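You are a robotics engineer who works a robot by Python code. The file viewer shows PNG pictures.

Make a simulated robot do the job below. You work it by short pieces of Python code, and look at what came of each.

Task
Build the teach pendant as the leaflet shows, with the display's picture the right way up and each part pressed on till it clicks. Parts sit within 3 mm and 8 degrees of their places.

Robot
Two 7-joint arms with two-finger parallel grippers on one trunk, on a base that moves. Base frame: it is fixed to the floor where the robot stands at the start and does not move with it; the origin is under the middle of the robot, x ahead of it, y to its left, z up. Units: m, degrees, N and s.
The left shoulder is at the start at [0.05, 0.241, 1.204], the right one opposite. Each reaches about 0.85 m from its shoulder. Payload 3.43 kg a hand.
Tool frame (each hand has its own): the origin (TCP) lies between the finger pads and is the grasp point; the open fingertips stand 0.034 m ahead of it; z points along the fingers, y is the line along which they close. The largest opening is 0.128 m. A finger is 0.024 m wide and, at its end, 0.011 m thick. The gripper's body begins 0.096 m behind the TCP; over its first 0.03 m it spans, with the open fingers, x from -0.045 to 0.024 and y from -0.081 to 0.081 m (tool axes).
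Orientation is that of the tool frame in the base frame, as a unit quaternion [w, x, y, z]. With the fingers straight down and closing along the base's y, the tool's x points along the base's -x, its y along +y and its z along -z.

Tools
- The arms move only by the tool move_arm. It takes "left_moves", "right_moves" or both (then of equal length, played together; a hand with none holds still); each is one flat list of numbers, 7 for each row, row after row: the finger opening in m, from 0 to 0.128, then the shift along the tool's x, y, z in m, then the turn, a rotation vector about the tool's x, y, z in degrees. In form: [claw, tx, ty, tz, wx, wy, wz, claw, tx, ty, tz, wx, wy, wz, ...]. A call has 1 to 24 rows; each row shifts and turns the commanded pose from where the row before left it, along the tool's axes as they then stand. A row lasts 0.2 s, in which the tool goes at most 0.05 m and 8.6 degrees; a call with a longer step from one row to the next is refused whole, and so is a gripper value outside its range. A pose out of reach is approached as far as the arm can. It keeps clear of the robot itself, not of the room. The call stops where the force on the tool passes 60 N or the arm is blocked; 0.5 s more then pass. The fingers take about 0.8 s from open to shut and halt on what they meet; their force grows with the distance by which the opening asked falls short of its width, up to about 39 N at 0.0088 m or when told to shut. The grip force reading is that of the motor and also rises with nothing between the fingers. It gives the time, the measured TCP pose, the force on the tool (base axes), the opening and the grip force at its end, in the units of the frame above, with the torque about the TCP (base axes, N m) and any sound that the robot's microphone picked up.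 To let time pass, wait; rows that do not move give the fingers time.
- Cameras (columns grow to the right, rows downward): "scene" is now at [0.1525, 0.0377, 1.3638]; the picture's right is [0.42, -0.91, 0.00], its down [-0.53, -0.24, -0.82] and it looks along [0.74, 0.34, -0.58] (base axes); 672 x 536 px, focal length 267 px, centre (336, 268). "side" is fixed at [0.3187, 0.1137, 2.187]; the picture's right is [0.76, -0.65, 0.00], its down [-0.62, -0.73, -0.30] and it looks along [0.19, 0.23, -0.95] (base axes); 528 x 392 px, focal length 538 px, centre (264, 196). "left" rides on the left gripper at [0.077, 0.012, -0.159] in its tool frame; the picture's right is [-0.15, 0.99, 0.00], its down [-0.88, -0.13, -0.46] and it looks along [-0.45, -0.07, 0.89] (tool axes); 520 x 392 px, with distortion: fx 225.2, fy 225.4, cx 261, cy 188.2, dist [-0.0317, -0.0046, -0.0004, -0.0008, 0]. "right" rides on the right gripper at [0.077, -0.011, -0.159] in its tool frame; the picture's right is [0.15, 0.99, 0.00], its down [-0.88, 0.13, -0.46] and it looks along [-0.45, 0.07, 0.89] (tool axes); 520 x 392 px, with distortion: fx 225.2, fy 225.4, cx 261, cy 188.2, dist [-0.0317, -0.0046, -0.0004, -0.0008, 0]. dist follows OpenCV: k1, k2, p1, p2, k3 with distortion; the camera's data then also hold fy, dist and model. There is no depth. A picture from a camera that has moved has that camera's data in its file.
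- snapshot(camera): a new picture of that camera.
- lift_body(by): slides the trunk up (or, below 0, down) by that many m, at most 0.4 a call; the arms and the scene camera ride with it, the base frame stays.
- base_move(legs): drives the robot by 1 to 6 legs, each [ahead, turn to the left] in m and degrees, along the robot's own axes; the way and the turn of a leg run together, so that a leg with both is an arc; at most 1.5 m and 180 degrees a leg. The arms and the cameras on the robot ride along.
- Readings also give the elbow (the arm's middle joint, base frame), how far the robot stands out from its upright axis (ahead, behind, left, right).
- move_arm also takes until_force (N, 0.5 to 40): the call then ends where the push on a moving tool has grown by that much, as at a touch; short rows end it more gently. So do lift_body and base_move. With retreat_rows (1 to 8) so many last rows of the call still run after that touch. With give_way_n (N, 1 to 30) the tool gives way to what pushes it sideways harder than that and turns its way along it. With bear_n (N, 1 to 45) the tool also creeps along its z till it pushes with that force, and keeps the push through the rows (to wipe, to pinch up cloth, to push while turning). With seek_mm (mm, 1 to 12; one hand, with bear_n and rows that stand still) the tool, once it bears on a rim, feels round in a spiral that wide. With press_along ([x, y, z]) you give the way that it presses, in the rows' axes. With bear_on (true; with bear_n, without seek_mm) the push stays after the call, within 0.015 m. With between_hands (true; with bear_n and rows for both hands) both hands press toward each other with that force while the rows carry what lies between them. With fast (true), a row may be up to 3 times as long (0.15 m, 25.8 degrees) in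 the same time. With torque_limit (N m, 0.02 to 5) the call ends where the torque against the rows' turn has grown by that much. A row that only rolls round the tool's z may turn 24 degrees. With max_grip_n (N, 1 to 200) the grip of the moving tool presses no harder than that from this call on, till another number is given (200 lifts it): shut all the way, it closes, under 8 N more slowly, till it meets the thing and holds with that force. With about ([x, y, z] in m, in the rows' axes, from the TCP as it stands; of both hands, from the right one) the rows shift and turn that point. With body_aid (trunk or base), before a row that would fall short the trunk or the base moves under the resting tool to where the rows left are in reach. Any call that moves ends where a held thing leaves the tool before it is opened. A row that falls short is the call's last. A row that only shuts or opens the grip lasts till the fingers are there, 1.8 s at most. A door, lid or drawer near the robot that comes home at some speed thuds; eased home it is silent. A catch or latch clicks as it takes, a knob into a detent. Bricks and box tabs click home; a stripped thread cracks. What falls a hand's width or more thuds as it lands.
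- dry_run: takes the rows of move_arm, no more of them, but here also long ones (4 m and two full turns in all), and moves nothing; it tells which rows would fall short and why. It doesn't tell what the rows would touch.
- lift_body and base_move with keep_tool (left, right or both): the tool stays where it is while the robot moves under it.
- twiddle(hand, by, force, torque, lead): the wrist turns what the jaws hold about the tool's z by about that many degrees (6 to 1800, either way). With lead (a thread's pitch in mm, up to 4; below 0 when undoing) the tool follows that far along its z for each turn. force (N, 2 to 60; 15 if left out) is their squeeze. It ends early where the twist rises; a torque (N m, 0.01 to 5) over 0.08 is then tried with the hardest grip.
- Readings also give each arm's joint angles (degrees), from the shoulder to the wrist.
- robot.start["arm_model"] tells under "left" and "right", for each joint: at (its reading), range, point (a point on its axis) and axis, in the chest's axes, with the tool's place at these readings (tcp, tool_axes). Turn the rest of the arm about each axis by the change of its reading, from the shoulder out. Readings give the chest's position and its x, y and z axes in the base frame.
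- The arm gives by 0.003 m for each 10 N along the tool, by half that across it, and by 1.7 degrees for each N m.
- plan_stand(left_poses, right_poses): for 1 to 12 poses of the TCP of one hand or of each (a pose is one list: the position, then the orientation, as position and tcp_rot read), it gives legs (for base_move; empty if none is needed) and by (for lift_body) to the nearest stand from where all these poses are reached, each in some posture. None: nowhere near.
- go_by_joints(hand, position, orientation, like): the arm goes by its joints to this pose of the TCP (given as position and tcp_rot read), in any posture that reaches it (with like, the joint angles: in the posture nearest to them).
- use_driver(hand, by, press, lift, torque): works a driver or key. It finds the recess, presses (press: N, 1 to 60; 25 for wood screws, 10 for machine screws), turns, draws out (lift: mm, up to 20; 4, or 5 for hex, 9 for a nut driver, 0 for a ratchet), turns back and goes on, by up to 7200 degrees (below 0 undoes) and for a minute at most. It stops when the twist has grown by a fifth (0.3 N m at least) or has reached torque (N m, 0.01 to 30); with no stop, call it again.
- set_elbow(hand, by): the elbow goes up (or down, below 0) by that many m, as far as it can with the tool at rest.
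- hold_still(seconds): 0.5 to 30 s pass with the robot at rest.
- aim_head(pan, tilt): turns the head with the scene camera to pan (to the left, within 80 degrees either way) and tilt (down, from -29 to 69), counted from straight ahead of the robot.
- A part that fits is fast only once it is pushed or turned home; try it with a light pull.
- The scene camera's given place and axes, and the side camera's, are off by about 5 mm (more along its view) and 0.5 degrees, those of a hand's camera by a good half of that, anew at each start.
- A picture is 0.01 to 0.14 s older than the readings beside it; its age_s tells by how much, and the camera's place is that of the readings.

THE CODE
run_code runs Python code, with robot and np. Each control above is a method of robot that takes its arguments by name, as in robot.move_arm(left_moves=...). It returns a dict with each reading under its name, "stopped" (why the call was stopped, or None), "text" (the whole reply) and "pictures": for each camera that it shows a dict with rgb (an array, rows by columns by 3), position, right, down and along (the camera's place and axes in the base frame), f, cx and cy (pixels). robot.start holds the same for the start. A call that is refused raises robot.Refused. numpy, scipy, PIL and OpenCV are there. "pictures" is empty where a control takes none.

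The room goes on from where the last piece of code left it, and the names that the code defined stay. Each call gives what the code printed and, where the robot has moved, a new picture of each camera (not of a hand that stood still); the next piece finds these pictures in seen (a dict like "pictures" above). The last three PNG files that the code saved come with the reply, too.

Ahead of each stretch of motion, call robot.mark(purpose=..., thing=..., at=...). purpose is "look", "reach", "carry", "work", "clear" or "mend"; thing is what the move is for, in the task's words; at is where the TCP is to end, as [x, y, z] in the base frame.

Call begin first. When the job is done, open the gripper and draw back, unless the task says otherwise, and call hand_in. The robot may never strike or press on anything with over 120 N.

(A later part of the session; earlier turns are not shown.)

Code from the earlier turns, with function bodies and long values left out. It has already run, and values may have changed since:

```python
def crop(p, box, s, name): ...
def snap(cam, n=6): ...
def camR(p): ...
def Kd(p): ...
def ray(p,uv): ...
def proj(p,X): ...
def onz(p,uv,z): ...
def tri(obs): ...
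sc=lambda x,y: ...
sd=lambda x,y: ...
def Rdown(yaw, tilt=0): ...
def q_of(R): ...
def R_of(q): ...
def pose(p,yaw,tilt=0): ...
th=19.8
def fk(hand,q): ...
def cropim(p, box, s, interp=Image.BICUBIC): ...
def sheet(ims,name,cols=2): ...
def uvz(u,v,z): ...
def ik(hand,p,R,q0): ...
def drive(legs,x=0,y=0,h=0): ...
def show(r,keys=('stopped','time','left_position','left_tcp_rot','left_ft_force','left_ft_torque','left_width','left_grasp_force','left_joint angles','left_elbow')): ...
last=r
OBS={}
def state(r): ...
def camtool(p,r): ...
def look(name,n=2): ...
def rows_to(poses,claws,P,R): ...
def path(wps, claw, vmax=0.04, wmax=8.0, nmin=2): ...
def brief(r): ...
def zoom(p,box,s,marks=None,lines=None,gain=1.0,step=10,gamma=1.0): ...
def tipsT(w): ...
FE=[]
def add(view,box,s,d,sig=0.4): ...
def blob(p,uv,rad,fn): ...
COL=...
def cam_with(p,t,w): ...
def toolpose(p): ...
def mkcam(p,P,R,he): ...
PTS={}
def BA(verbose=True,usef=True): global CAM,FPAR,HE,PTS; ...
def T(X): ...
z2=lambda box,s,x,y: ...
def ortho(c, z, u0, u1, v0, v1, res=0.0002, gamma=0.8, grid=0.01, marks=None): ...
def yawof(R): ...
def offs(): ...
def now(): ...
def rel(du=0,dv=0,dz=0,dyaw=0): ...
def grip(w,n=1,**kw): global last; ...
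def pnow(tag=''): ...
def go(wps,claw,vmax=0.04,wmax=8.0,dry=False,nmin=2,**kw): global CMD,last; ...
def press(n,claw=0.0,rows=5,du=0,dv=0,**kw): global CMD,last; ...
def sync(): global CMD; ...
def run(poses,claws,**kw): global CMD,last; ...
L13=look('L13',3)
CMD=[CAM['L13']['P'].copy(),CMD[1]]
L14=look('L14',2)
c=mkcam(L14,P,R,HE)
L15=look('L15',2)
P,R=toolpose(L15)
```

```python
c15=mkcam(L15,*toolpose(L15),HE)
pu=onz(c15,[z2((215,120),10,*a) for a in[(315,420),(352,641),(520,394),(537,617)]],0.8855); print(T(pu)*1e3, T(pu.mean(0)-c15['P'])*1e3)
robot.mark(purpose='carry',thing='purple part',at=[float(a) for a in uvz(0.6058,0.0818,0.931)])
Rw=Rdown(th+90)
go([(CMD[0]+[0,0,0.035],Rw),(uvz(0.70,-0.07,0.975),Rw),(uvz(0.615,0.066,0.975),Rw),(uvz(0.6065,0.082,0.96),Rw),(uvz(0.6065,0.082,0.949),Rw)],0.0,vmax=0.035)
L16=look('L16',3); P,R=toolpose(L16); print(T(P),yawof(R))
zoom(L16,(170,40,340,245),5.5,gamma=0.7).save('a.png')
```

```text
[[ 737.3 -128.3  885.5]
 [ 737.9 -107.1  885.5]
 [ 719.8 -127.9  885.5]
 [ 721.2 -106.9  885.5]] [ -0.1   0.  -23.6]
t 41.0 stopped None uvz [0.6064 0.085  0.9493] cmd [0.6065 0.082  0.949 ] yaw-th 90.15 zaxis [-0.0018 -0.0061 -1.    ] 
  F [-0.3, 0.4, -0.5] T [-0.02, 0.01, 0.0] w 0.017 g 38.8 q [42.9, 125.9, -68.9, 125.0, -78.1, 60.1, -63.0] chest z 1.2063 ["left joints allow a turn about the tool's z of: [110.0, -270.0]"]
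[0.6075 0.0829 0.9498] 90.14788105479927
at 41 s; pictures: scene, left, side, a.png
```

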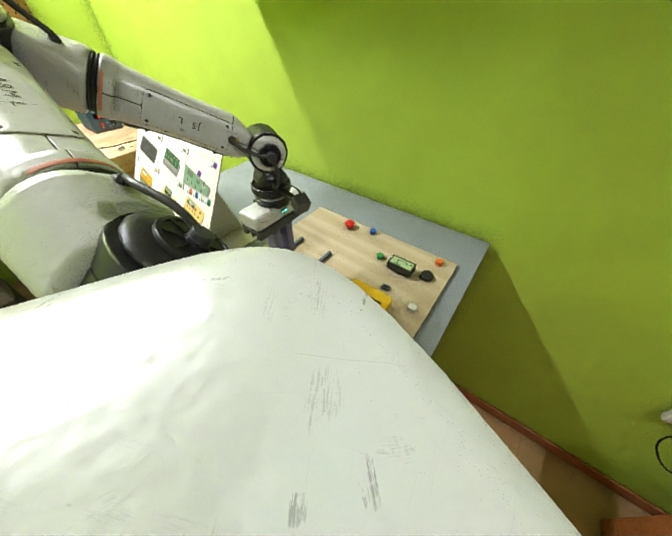

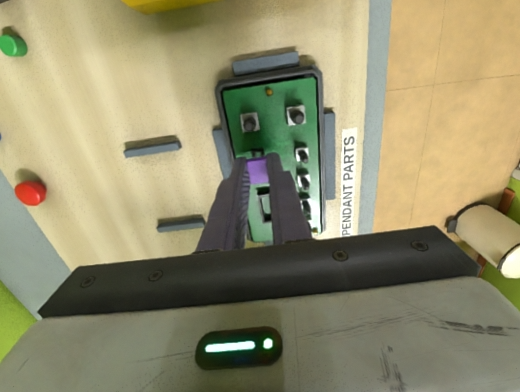

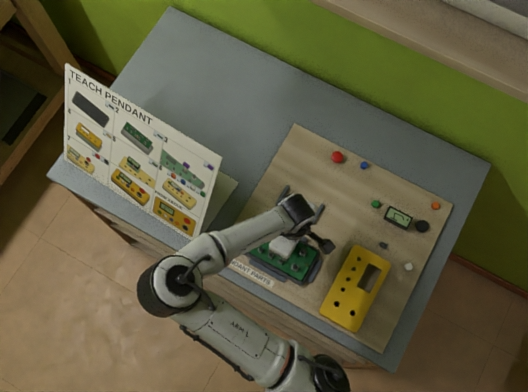

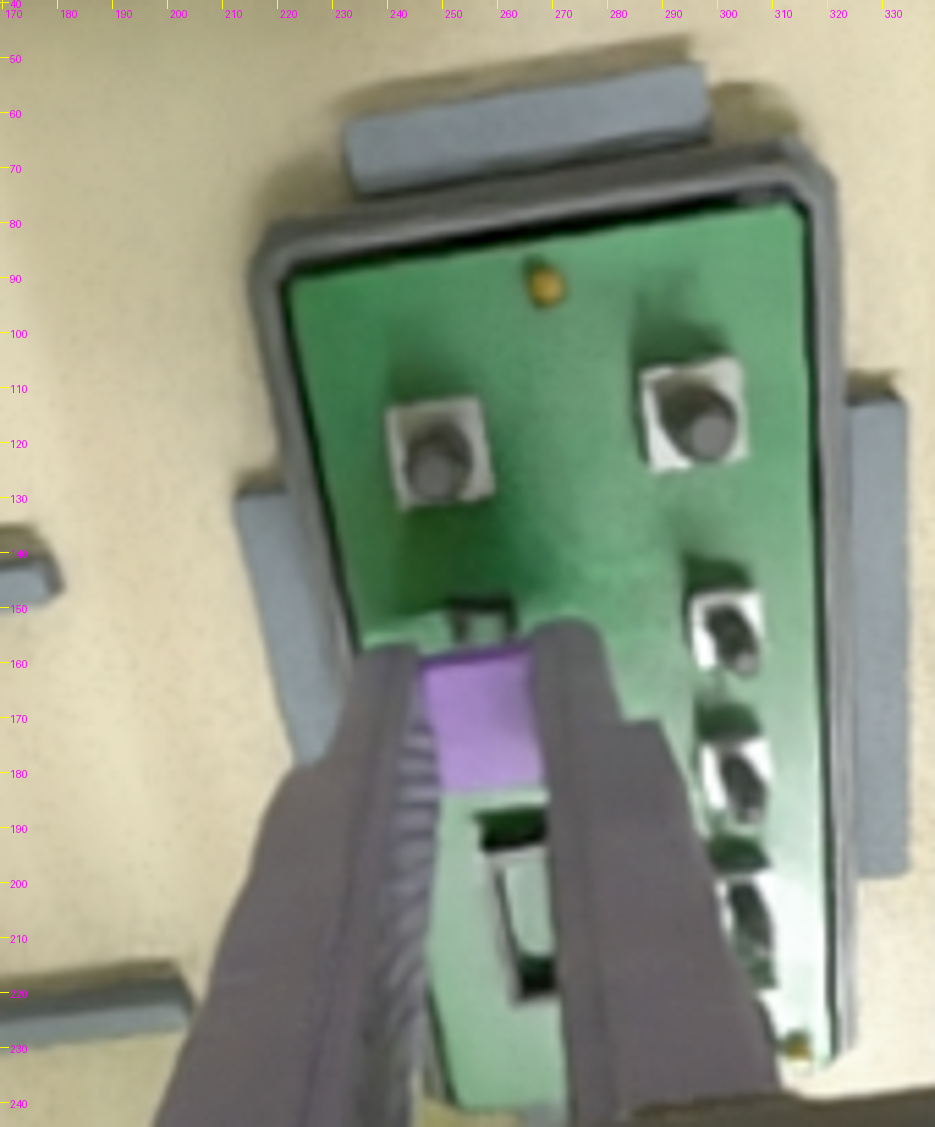

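```python
add('L16',(170,40),5.5,dict(pin2=(547,287),bstE=(434,477),bstK=(712,440),bst4=(745,664),bE1=(384,404),bE2=(478,395),bE3=(497,502),bE4=(400,512),bK1=(638,367),bK2=(736,355),bK3=(749,459),bK4=(649,471),nestR1=(342,122),nestR2=(703,62),nestF1=(906,403),nestF2=(908,876),bsk1=(447,612),bsk2=(516,606)))
add('L12',(160,20),5,dict(pin2=(406,264),bstE=(279,462),bstK=(571,411),bst4=(621,660),bE1=(236,394),bE2=(338,379),bE3=(357,487),bE4=(257,502),bK1=(505,348),bK2=(611,334),bK3=(621,449),bK4=(521,463),nestR1=(193,93),nestR2=(573,24),nestF1=(800,388),labFR=(933,480),labBR=(844,490),bsk1=(322,603),bsk2=(389,593),bsk3=(408,699),bsk4=(341,708),bdk1=(370,866),bdk2=(446,857),bdk3=(474,1013),bdk4=(404,1021)))
add('L2',(195,35),6.5,dict(nestR1=(160,118),nestR2=(511,52),nestF1=(731,397),nestF2=(762,902)))
add('L3',(315,0),6,dict(nestR1=(257,66),nestR2=(651,13),nestF1=(793,406),nestF2=(693,962)))
add('L4',(325,0),5,dict(nestF1=(838,341),nestF2=(693,920)))
FE.append(('L16','labFR',(357.6,128.0),1.0))
BA(False)
for k in 'pin2 bstE bstK bst4 bE1 bE2 bE3 bE4 bK1 bK2 bK3 bK4 bsk1 bsk2 nestR1 nestF1'.split(): print(k,T(PTS[k])*1e3,[(f[0],float(np.round(np.linalg.norm(proj(CAM[f[0]],PTS[k])-f[2]),1))) for f in FE if f[1]==k])
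for v in('L12','L16'): print(v,T(CAM[v]['P'])*1e3,yawof(CAM[v]['R']))
for z in (0.894,0.896): print(z,T(onz(CAM['L12'],[f[2] for f in FE if f[0]=='L12' and f[1].startswith('bsk')],z)).mean(0)*1e3,T(onz(CAM['L12'],[f[2] for f in FE if f[0]=='L12' and f[1].startswith('bdk')],z+0.002)).mean(0)*1e3)
sheet([ortho(CAM[v],0.895,0.54,0.635,0.01,0.19,res=0.00016) for v in('L12','L16')],'a.png',1)
```

```text
HE mm [-0.9863  1.5105  2.5268] +- [0.8526 0.5309 1.5416] deg [-0.2129  0.1934  0.0856] +- [0.1373 0.1131 0.1025] finger [ 1.2616 -0.1497] cost 77.8440667638528 250
pin2 [588.3  23.2 896. ] [('L3', 0.6), ('L2', 0.8), ('L1', 0.1), ('L4', 0.4), ('L16', 0.4), ('L12', 0.8)]
bstE [609.8  46.5 912.2] [('L16', 0.2), ('L12', 0.2)]
bstK [567.6  45.1 919.6] [('L16', 0.4), ('L12', 0.4)]
bst4 [563.9  83.5 912.9] [('L16', 0.2), ('L12', 0.1)]
bE1 [617.5  37.4 895.1] [('L16', 0.7), ('L12', 0.6)]
bE2 [601.9  38.1 893. ] [('L16', 0.1), ('L12', 0.1)]
bE3 [600.8  53.2 903.8] [('L16', 0.3), ('L12', 0.3)]
bE4 [617.1  53.5 900.7] [('L16', 0.0), ('L12', 0.0)]
bK1 [575.3  37.4 893.5] [('L16', 0.1), ('L12', 0.1)]
bK2 [558.8  37.9 891.1] [('L16', 0.1), ('L12', 0.1)]
bK3 [559.4  53.6 899.8] [('L16', 0.6), ('L12', 0.5)]
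bK4 [575.2  54.6 893.2] [('L16', 0.4), ('L12', 0.3)]
bsk1 [612.8  73.8 890.5] [('L16', 0.9), ('L12', 0.7)]
bsk2 [600.1  72.2 897.3] [('L16', 1.1), ('L12', 0.8)]
nestR1 [618.1  -5.2 874.9] [('L16', 0.3), ('L12', 0.3), ('L2', 0.3), ('L3', 0.2)]
nestF1 [526.2  52.4 875.2] [('L16', 0.2), ('L12', 0.6), ('L2', 0.3), ('L3', 0.1), ('L4', 0.2)]
L12 [587.4 101.8 925.6] 90.11868627387905
L16 [607.4  83.3 949.2] 90.1637594771581
0.894 [606.35  81.9  894.  ] [606.375 140.4   896.   ]
0.896 [606.     81.325 896.   ] [606.025 139.175 898.   ]
at 41 s; pictures: a.png
```

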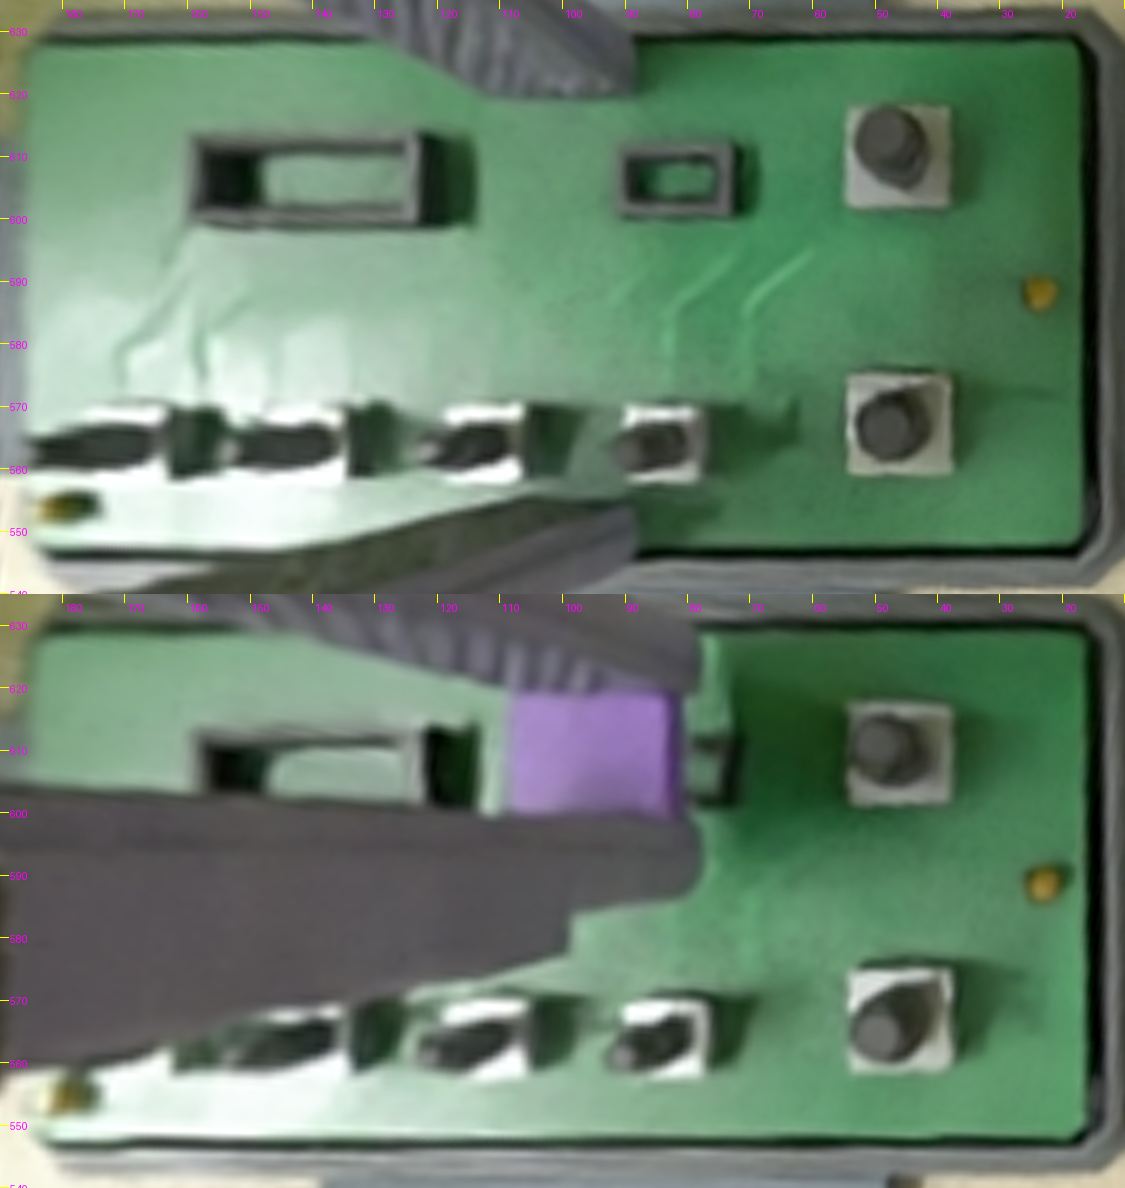

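```python
go([rel(-0.0012,-0.0015,-0.009,-0.1)],0.0,vmax=0.005)
P,R=pnow()
d=T(uvz(0.6062,0.0816,0)-(P+R[:,2]*0.035)); print(d)
go([rel(d[0]*0.8,d[1]*0.8,-0.003),rel(d[0]*0.8,d[1]*0.8,-0.016)],0.0,vmax=0.0015,until_force=4)
L17=look('L17',2); P,R=toolpose(L17); print(T(P),yawof(R))
zoom(L17,(200,80,330,220),7,gamma=0.7).save('a.png')
```

```text
t 41.8 stopped None uvz [0.606  0.082  0.9405] cmd [0.6053 0.0805 0.94  ] yaw-th 90.15 zaxis [-0.0018 -0.0061 -1.    ] 
  F [0.2, 0.4, 0.1] T [0.01, 0.03, 0.0] w 0.017 g 38.6 q [42.4, 125.1, -70.1, 125.3, -79.5, 58.5, -62.0] chest z 1.2063 ["left joints allow a turn about the tool's z of: [110.0, -270.0]"]
 P [606.4  81.6 939.6] yaw 90.13 z axis (u,v) deg [-0.1604 -0.4011]
[-0.0001  0.0003 -0.9046]
t 44.3 stopped stopped in row 10 (left hand): the force on the tool changed by as much as was asked; the commanded pose now lies on the row's line, as far along as the tool got uvz [0.6053 0.0828 0.9285] cmd [0.6052 0.0807 0.9285] yaw-th 90.24 zaxis [ 0.001  -0.0056 -1.    ] 
  F [1.1, -0.5, 0.0] T [-0.09, -0.01, 0.02] w 0.017 g 39.2 q [41.7, 123.9, -71.5, 125.0, -80.9, 56.6, -61.3] chest z 1.2062 ["left joints allow a turn about the tool's z of: [110.0, -280.0]", 'heard: snap', "stopped in row 10 (left hand): the force on the tool changed by as much as was asked; the commanded pose now lies on the row's line, as far along as the tool got"]
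[0.6068 0.0819 0.9285] 90.13319248561336
at 44 s; pictures: scene, left, side, a.png
```

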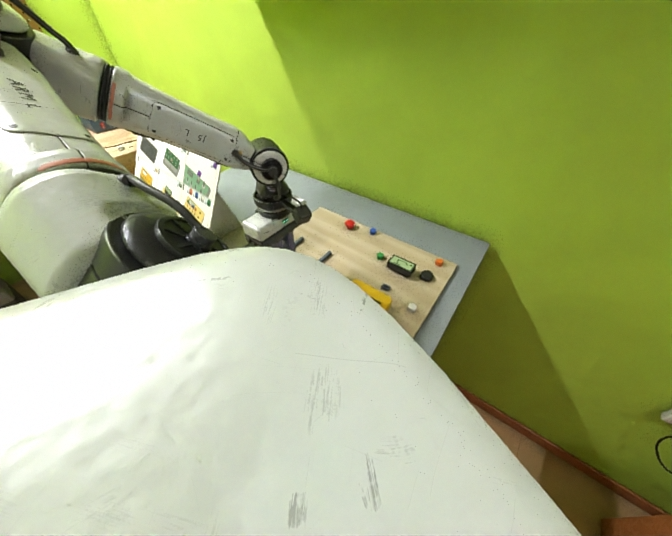

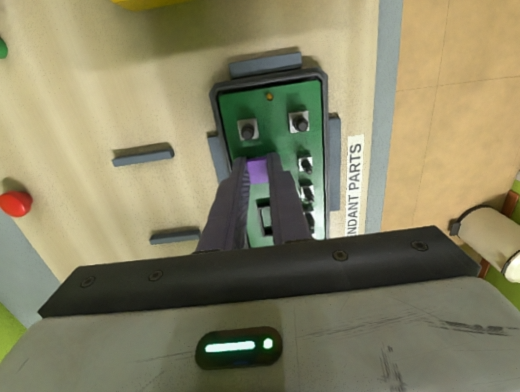

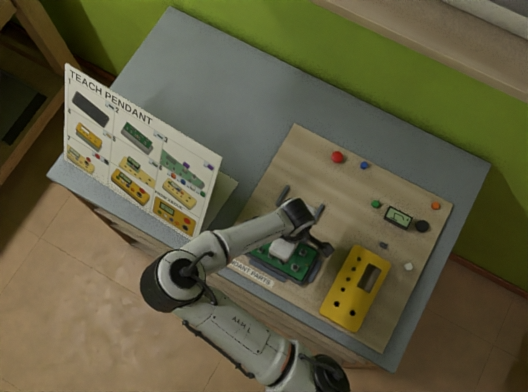

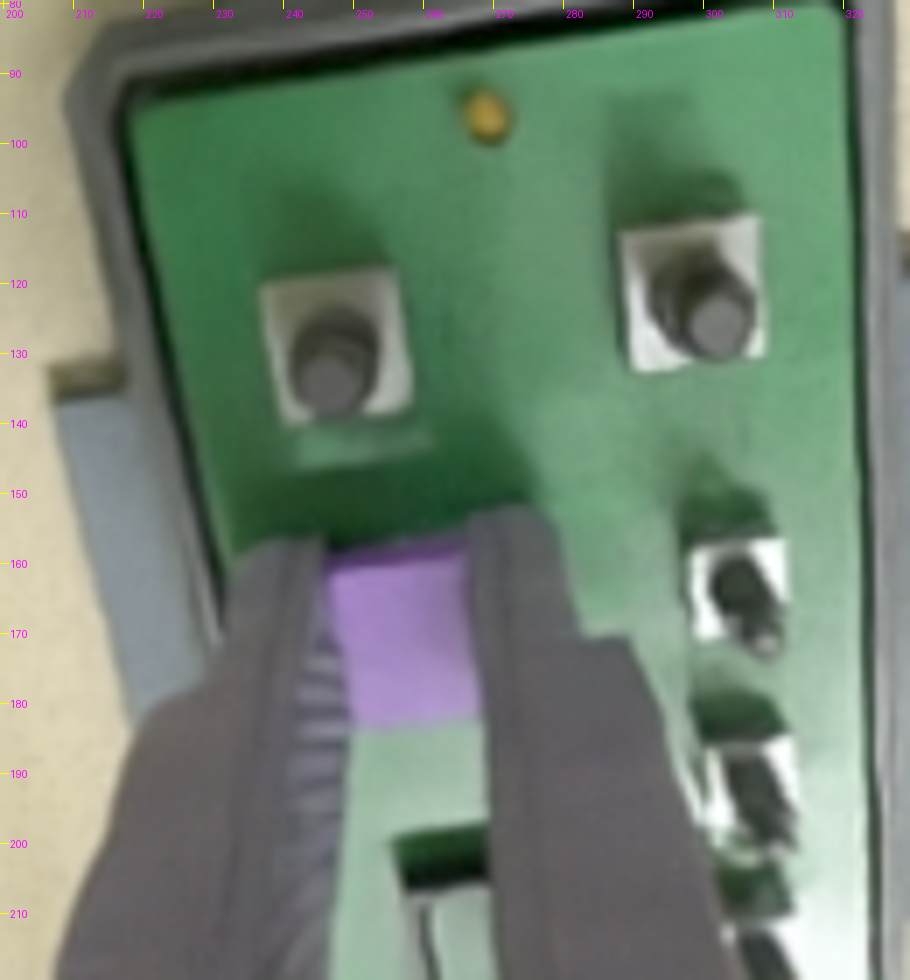

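```python
print([(k,[l for l in v['r']['text'].split('\n') if 'heard' in l]) for k,v in OBS.items() if 'heard' in v['r']['text']])
robot.mark(purpose='work',thing='purple part',at=[float(a) for a in uvz(0.6062,0.0816,0.9285)])
go([rel(dz=0.003)],0.0,vmax=0.001,until_force=3)
L18=look('L18',2); P,R=toolpose(L18); print(T(P),yawof(R))
sheet([zoom(L17,(195,45,345,250),4.5,gamma=0.7),zoom(L18,(195,45,345,250),4.5,gamma=0.7)],'a.png')
```

```text
[('L17', ['heard: snap'])]
t 45.2 stopped None uvz [0.6061 0.0822 0.9308] cmd [0.6052 0.0807 0.9315] yaw-th 90.15 zaxis [ 0.001  -0.0056 -1.    ] 
  F [0.1, 0.5, -2.0] T [0.01, -0.04, 0.02] w 0.017 g 38.8 q [41.7, 124.1, -71.1, 125.1, -80.8, 57.0, -61.3] chest z 1.2063 ["left joints allow a turn about the tool's z of: [110.0, -280.0]"]
[0.6073 0.0814 0.9309] 90.13920391814882
at 45 s; pictures: scene, side, a.png
```

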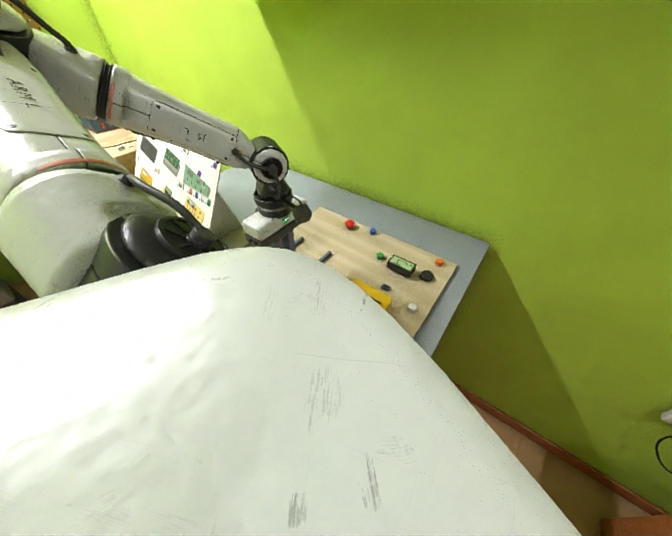

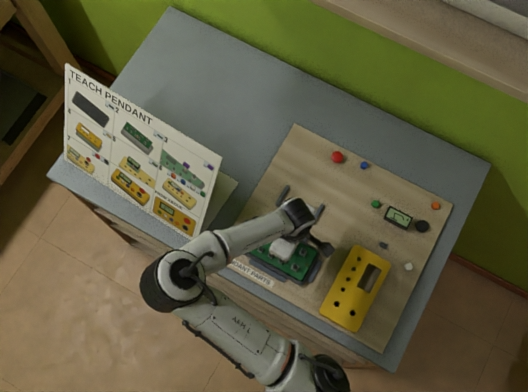

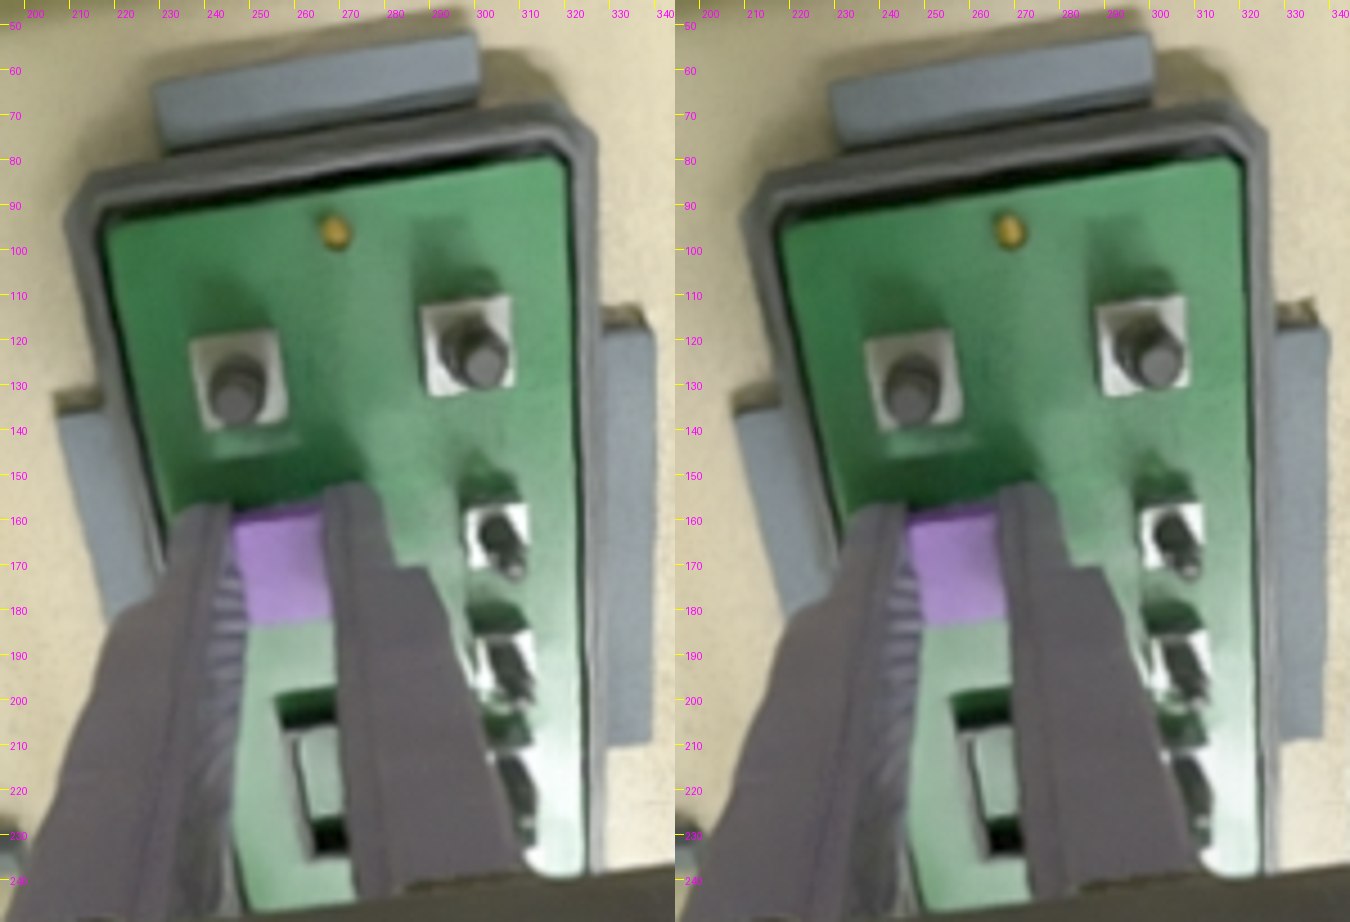

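```python
def press(n,claw=0.0,rows=5,du=0,dv=0,**kw):
    global last,CMD
    d=CMD[1].T@uvz(du,dv,0)
    last=robot.move_arm(left_moves=[claw,float(d[0]),float(d[1]),0,0,0,0]+[claw,0,0,0,0,0,0]*(rows-1),bear_n=n,**kw)
    CMD[0]=CMD[0]+uvz(du,dv,0); CMD[0][2]=state(last)[0][2]-0.00033*max(0,last['left_ft_force'][2])
    brief(last); return last
press(15,rows=4)
pnow()
robot.mark(purpose='clear',thing='purple part',at=[float(a) for a in uvz(0.606,0.081,0.965)])
go([rel(dz=0.004)],0.0,vmax=0.004,nmin=1)
grip(0.03)
L19=look('L19',2); P,R=toolpose(L19); print(T(P),yawof(R))
zoom(L19,(195,45,345,250),4.5,gamma=0.7).save('a.png')
```

```text
t 46.3 stopped None uvz [0.6064 0.082  0.9292] cmd [0.6052 0.0807 0.9243] yaw-th 90.15 zaxis [ 0.0038 -0.0051 -1.    ] 
  F [-1.3, 1.6, 14.9] T [-0.18, 0.04, -0.04] w 0.017 g 39.0 q [41.5, 123.8, -71.6, 124.8, -81.1, 56.4, -61.3] chest z 1.2049 ['left_mean force: [-1.29, 0.59, 11.79]', 'right_mean force: [-0.27, -0.29, -0.31]', "left joints allow a turn about the tool's z of: [110.0, -290.0]"]
 P [607.7  82.  928. ] yaw 90.18 z axis (u,v) deg [ 0.1089 -0.3896]
t 46.7 stopped None uvz [0.6063 0.0821 0.9292] cmd [0.6052 0.0807 0.9283] yaw-th 90.24 zaxis [ 0.0038 -0.0051 -1.    ] 
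  F [-0.2, 2.2, 6.8] T [-0.16, -0.01, -0.01] w 0.017 g 38.6 q [41.5, 123.9, -71.5, 124.9, -81.0, 56.4, -61.3] chest z 1.2047 ["left joints allow a turn about the tool's z of: [110.0, -290.0]"]
t 47.9 stopped None uvz [0.6061 0.0822 0.928 ] cmd [0.6052 0.0807 0.9283] yaw-th 90.24 zaxis [ 0.0026 -0.0067 -1.    ] 
  F [-0.8, 0.6, 0.0] T [-0.01, 0.01, -0.01] w 0.0297 g 0.1 q [41.4, 123.8, -71.5, 124.9, -81.0, 56.4, -61.3] chest z 1.2057 ['left_mean force: [0.03, 0.56, 0.97]', 'right_mean force: [-0.24, 0.0, -0.04]', "left joints allow a turn about the tool's z of: [110.0, -280.0]"]
[0.6074 0.0808 0.9273] 90.22105480428391
at 48 s; pictures: scene, left, side, a.png
```

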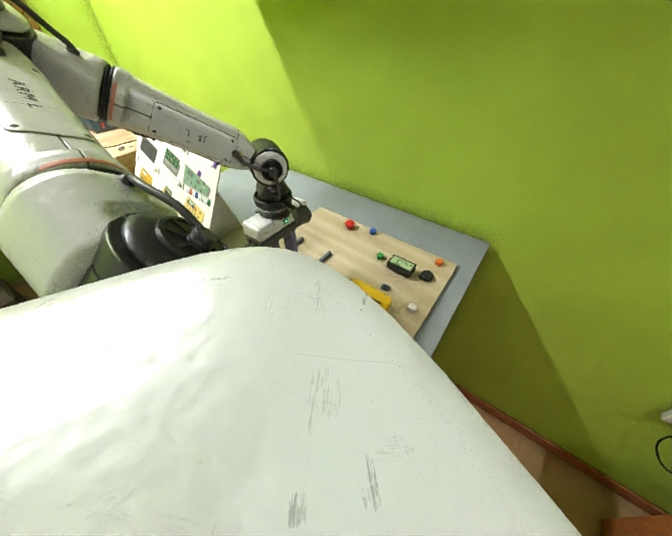

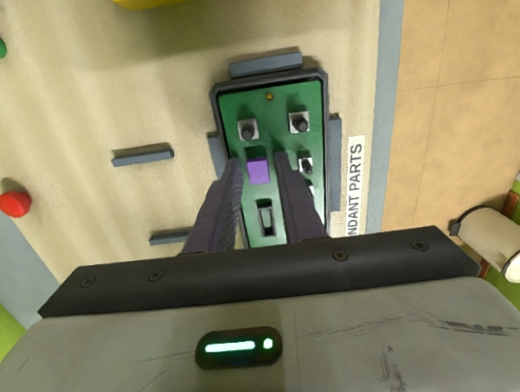

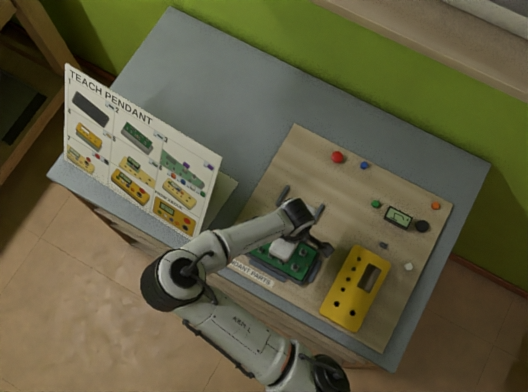

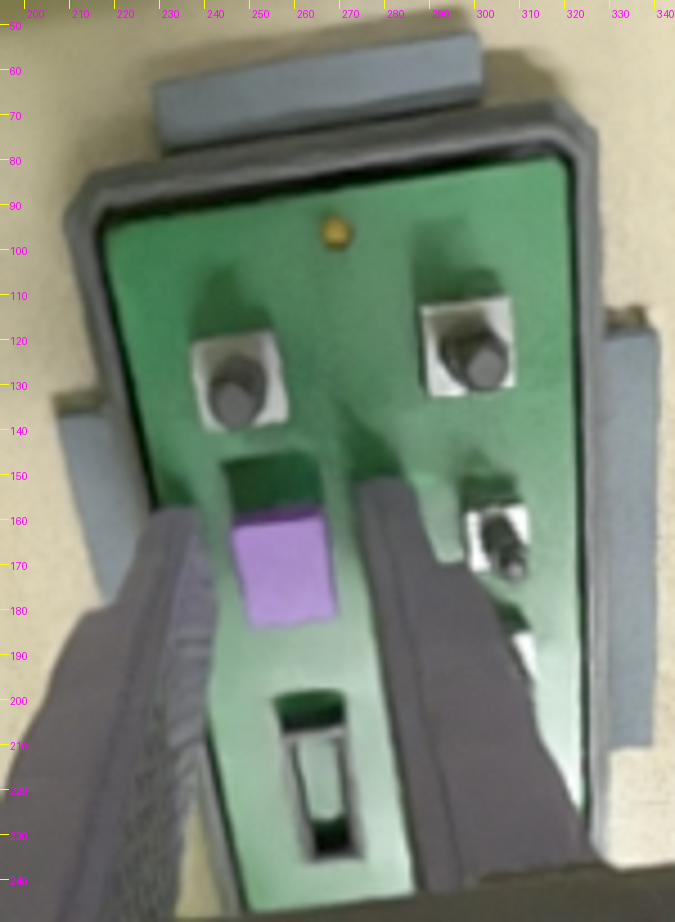

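```python
CMD=[uvz(0.6065,0.081,0.9275),CMD[1]]
wps=[(uvz(0.6065,0.081,0.965),Rdown(th+90)),(uvz(0.61,0.0,0.985),Rdown(th+45)),(uvz(0.598,-0.102,0.96),Rdown(th-0.4))]
poses,claws=path(wps,0.03,vmax=0.03)
claws=[0.03 if i<4 else 0.122 for i in range(len(poses))]
print(len(poses),[round(p[2],3) for p,_ in poses])
txt=robot.dry_run(left_moves=rows_to(poses+[(uvz(0.598,-0.102,0.91),Rdown(th-0.4))],claws+[0.122],*CMD))['text']; print(txt)
if 'every row is in reach' in txt:
    robot.mark(purpose='reach',thing='yellow cover',at=[float(a) for a in uvz(0.598,-0.102,0.91)])
    run(poses,claws)
    L20=look('L20',3); P,R=toolpose(L20); print(T(P),yawof(R))
    zoom(L20,(150,20,400,255),4.8,gamma=0.8).save('a.png')
```

```text
14 [np.float64(0.943), np.float64(0.965), np.float64(0.972), np.float64(0.977), np.float64(0.981), np.float64(0.984), np.float64(0.985), np.float64(0.985), np.float64(0.983), np.float64(0.98), np.float64(0.975), np.float64(0.969), np.float64(0.963), np.float64(0.96)]
every row is in reach
t 51.1 stopped None uvz [ 0.5973 -0.1014  0.9624] cmd [ 0.598 -0.102  0.96 ] yaw-th -0.35 zaxis [ 0.  0. -1.] 
  F [0.1, -0.5, -0.4] T [0.0, 0.03, 0.0] w 0.1217 g 0.1 q [37.4, 93.6, -40.5, 139.4, -90.4, 85.8, -107.4] chest z 1.2058 ["left joints allow a turn about the tool's z of: [60.0, -280.0]"]
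[ 0.5971 -0.102   0.9621] -0.31280645859055056
at 51 s; pictures: scene, left, side, a.png
```

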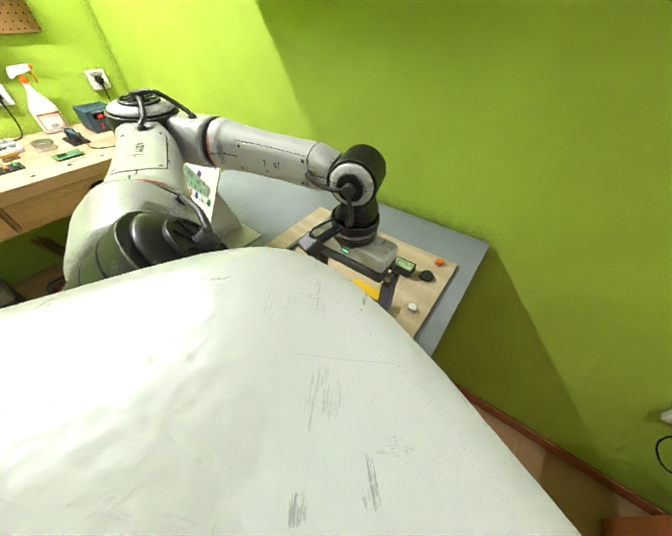

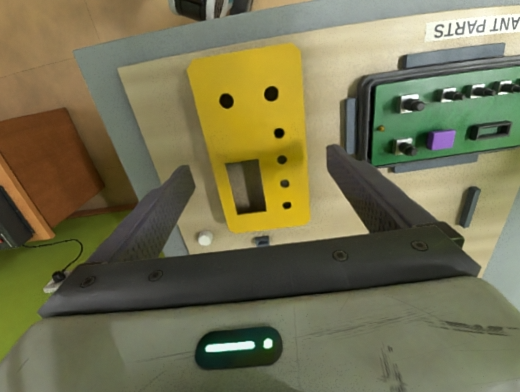

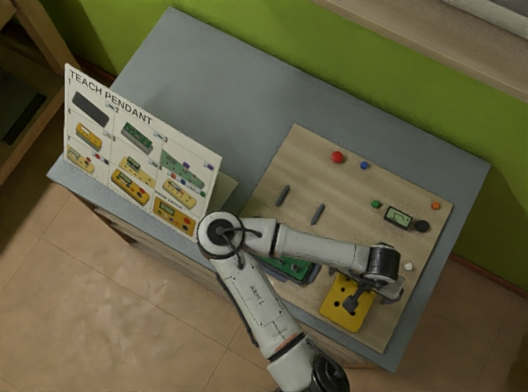

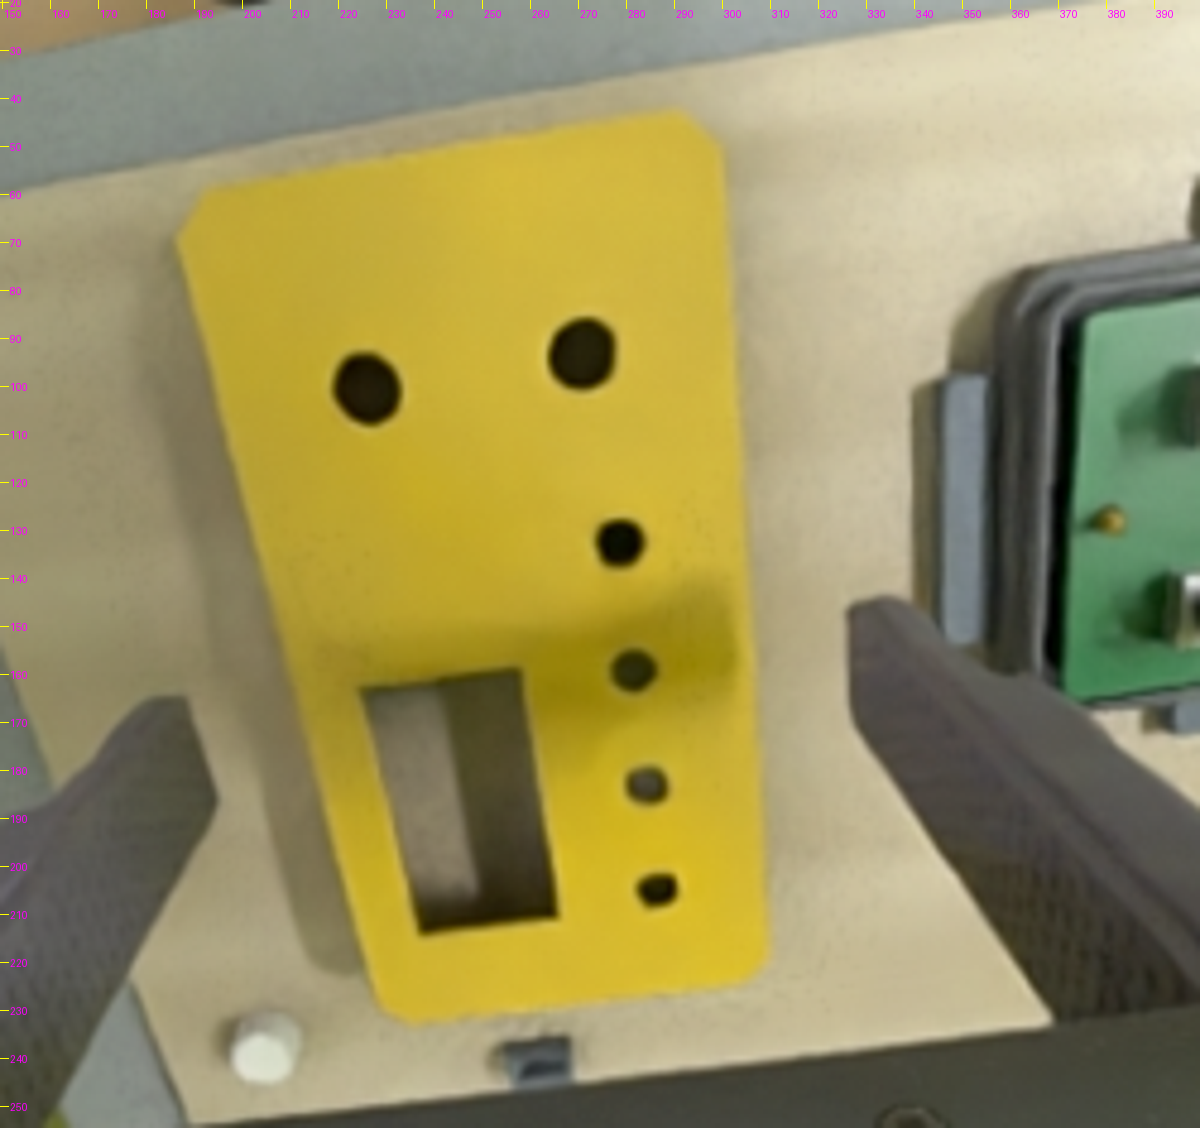

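```python
def darkc(p,uv,rad):
    a=p['rgb'].astype(float)[...,0]; uv=np.array(uv,float); yy,xx=np.mgrid[:a.shape[0],:a.shape[1]]
    for it in range(3):
        rr=np.hypot(xx-uv[0],yy-uv[1]); bg=np.median(a[(rr>rad)&(rr<rad+3)]); fg=np.percentile(a[rr<rad],8)
        w=np.clip(((bg-a)/(bg-fg)-0.25)/0.5,0,1)*(rr<=rad); uv=np.array([(w*xx).sum(),(w*yy).sum()])/w.sum()
    return tuple(uv)
CAM['L20']=mkcam(L20,*toolpose(L20),HE); CAM['L14']=mkcam(L14,*toolpose(L14),HE)
HN=['h1','h2','h3','h4','hk','he']
FE[:]=[f for f in FE if not (f[0] in('L13','L1') and f[1] in HN)]
for v in('L20','L14','L13','L1'):
    for k in HN:
        rad={'L20':8,'L14':9,'L13':8,'L1':5}[v]+(3 if k in('hk','he') else 0)
        FE.append((v,k,darkc(OBS[v],proj(CAM[v],PTS[k]),rad),0.25))
add('L20',(150,20),4.8,dict(w2=(358,688),w3=(521,666),w4=(560,917),w1=(419,937),pin2=(1113,521),nestR1=(945,645),nestR2=(944,378)),0.5)
zoom(L20,(345,10,520,185),6.5,gamma=0.7).save('a.png')
zoom(L14,(40,85,215,255),6.5,gamma=0.6).save('b.png')
BA(False)
for k in 'h1 h2 h3 h4 hk he w1 w2 w3 w4 pin2'.split(): print(k,T(PTS[k])*1e3,[(f[0],float(np.round(np.linalg.norm(proj(CAM[f[0]],PTS[k])-f[2]),1))) for f in FE if f[1]==k])
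```

```text
HE mm [-1.4982  1.4201  3.3321] +- [0.6752 0.4913 1.4157] deg [-0.1774  0.2121  0.0813] +- [0.1222 0.1082 0.0968] finger [ 0.9729 -0.2209] cost 85.51124009901957 288
h1 [662.  -78.9 895.3] [('C0', 0.4), ('S0', 0.5), ('L20', 0.0), ('L14', 0.1), ('L13', 0.1), ('L1', 0.0)]
h2 [634.  -78.5 894.7] [('L20', 0.1), ('L14', 0.0), ('L13', 0.1), ('L1', 0.1)]
h3 [605.9 -78.4 894.8] [('L20', 0.0), ('L14', 0.1), ('L13', 0.0), ('L1', 0.1)]
h4 [577.9 -78.2 894.8] [('C0', 0.2), ('S0', 0.1), ('L20', 0.1), ('L14', 0.1), ('L13', 0.1), ('L1', 0.2)]
hk [540.8 -81.  894.7] [('C0', 0.0), ('S0', 0.3), ('L20', 0.1), ('L14', 0.1), ('L13', 0.1), ('L1', 0.2)]
he [ 540.7 -123.   894.8] [('C0', 0.1), ('S0', 0.4), ('L20', 0.1), ('L14', 0.1), ('L13', 0.0), ('L1', 0.0)]
w1 [ 666.5 -138.5  894.9] [('L13', 0.1), ('L1', 0.4), ('L20', 0.2)]
w2 [ 600.5 -138.1  895.3] [('L13', 0.1), ('L1', 0.7), ('L20', 0.4)]
w3 [ 600.9 -102.5  895.6] [('L13', 0.0), ('L1', 0.2), ('L20', 0.1)]
w4 [ 666.4 -102.8  894.8] [('L13', 0.2), ('L1', 0.4), ('L20', 0.3)]
pin2 [588.2  23.6 895. ] [('L3', 0.5), ('L2', 0.9), ('L1', 0.1), ('L4', 0.4), ('L16', 0.4), ('L12', 0.9), ('L20', 0.3)]
at 51 s; pictures: a.png, b.png
```

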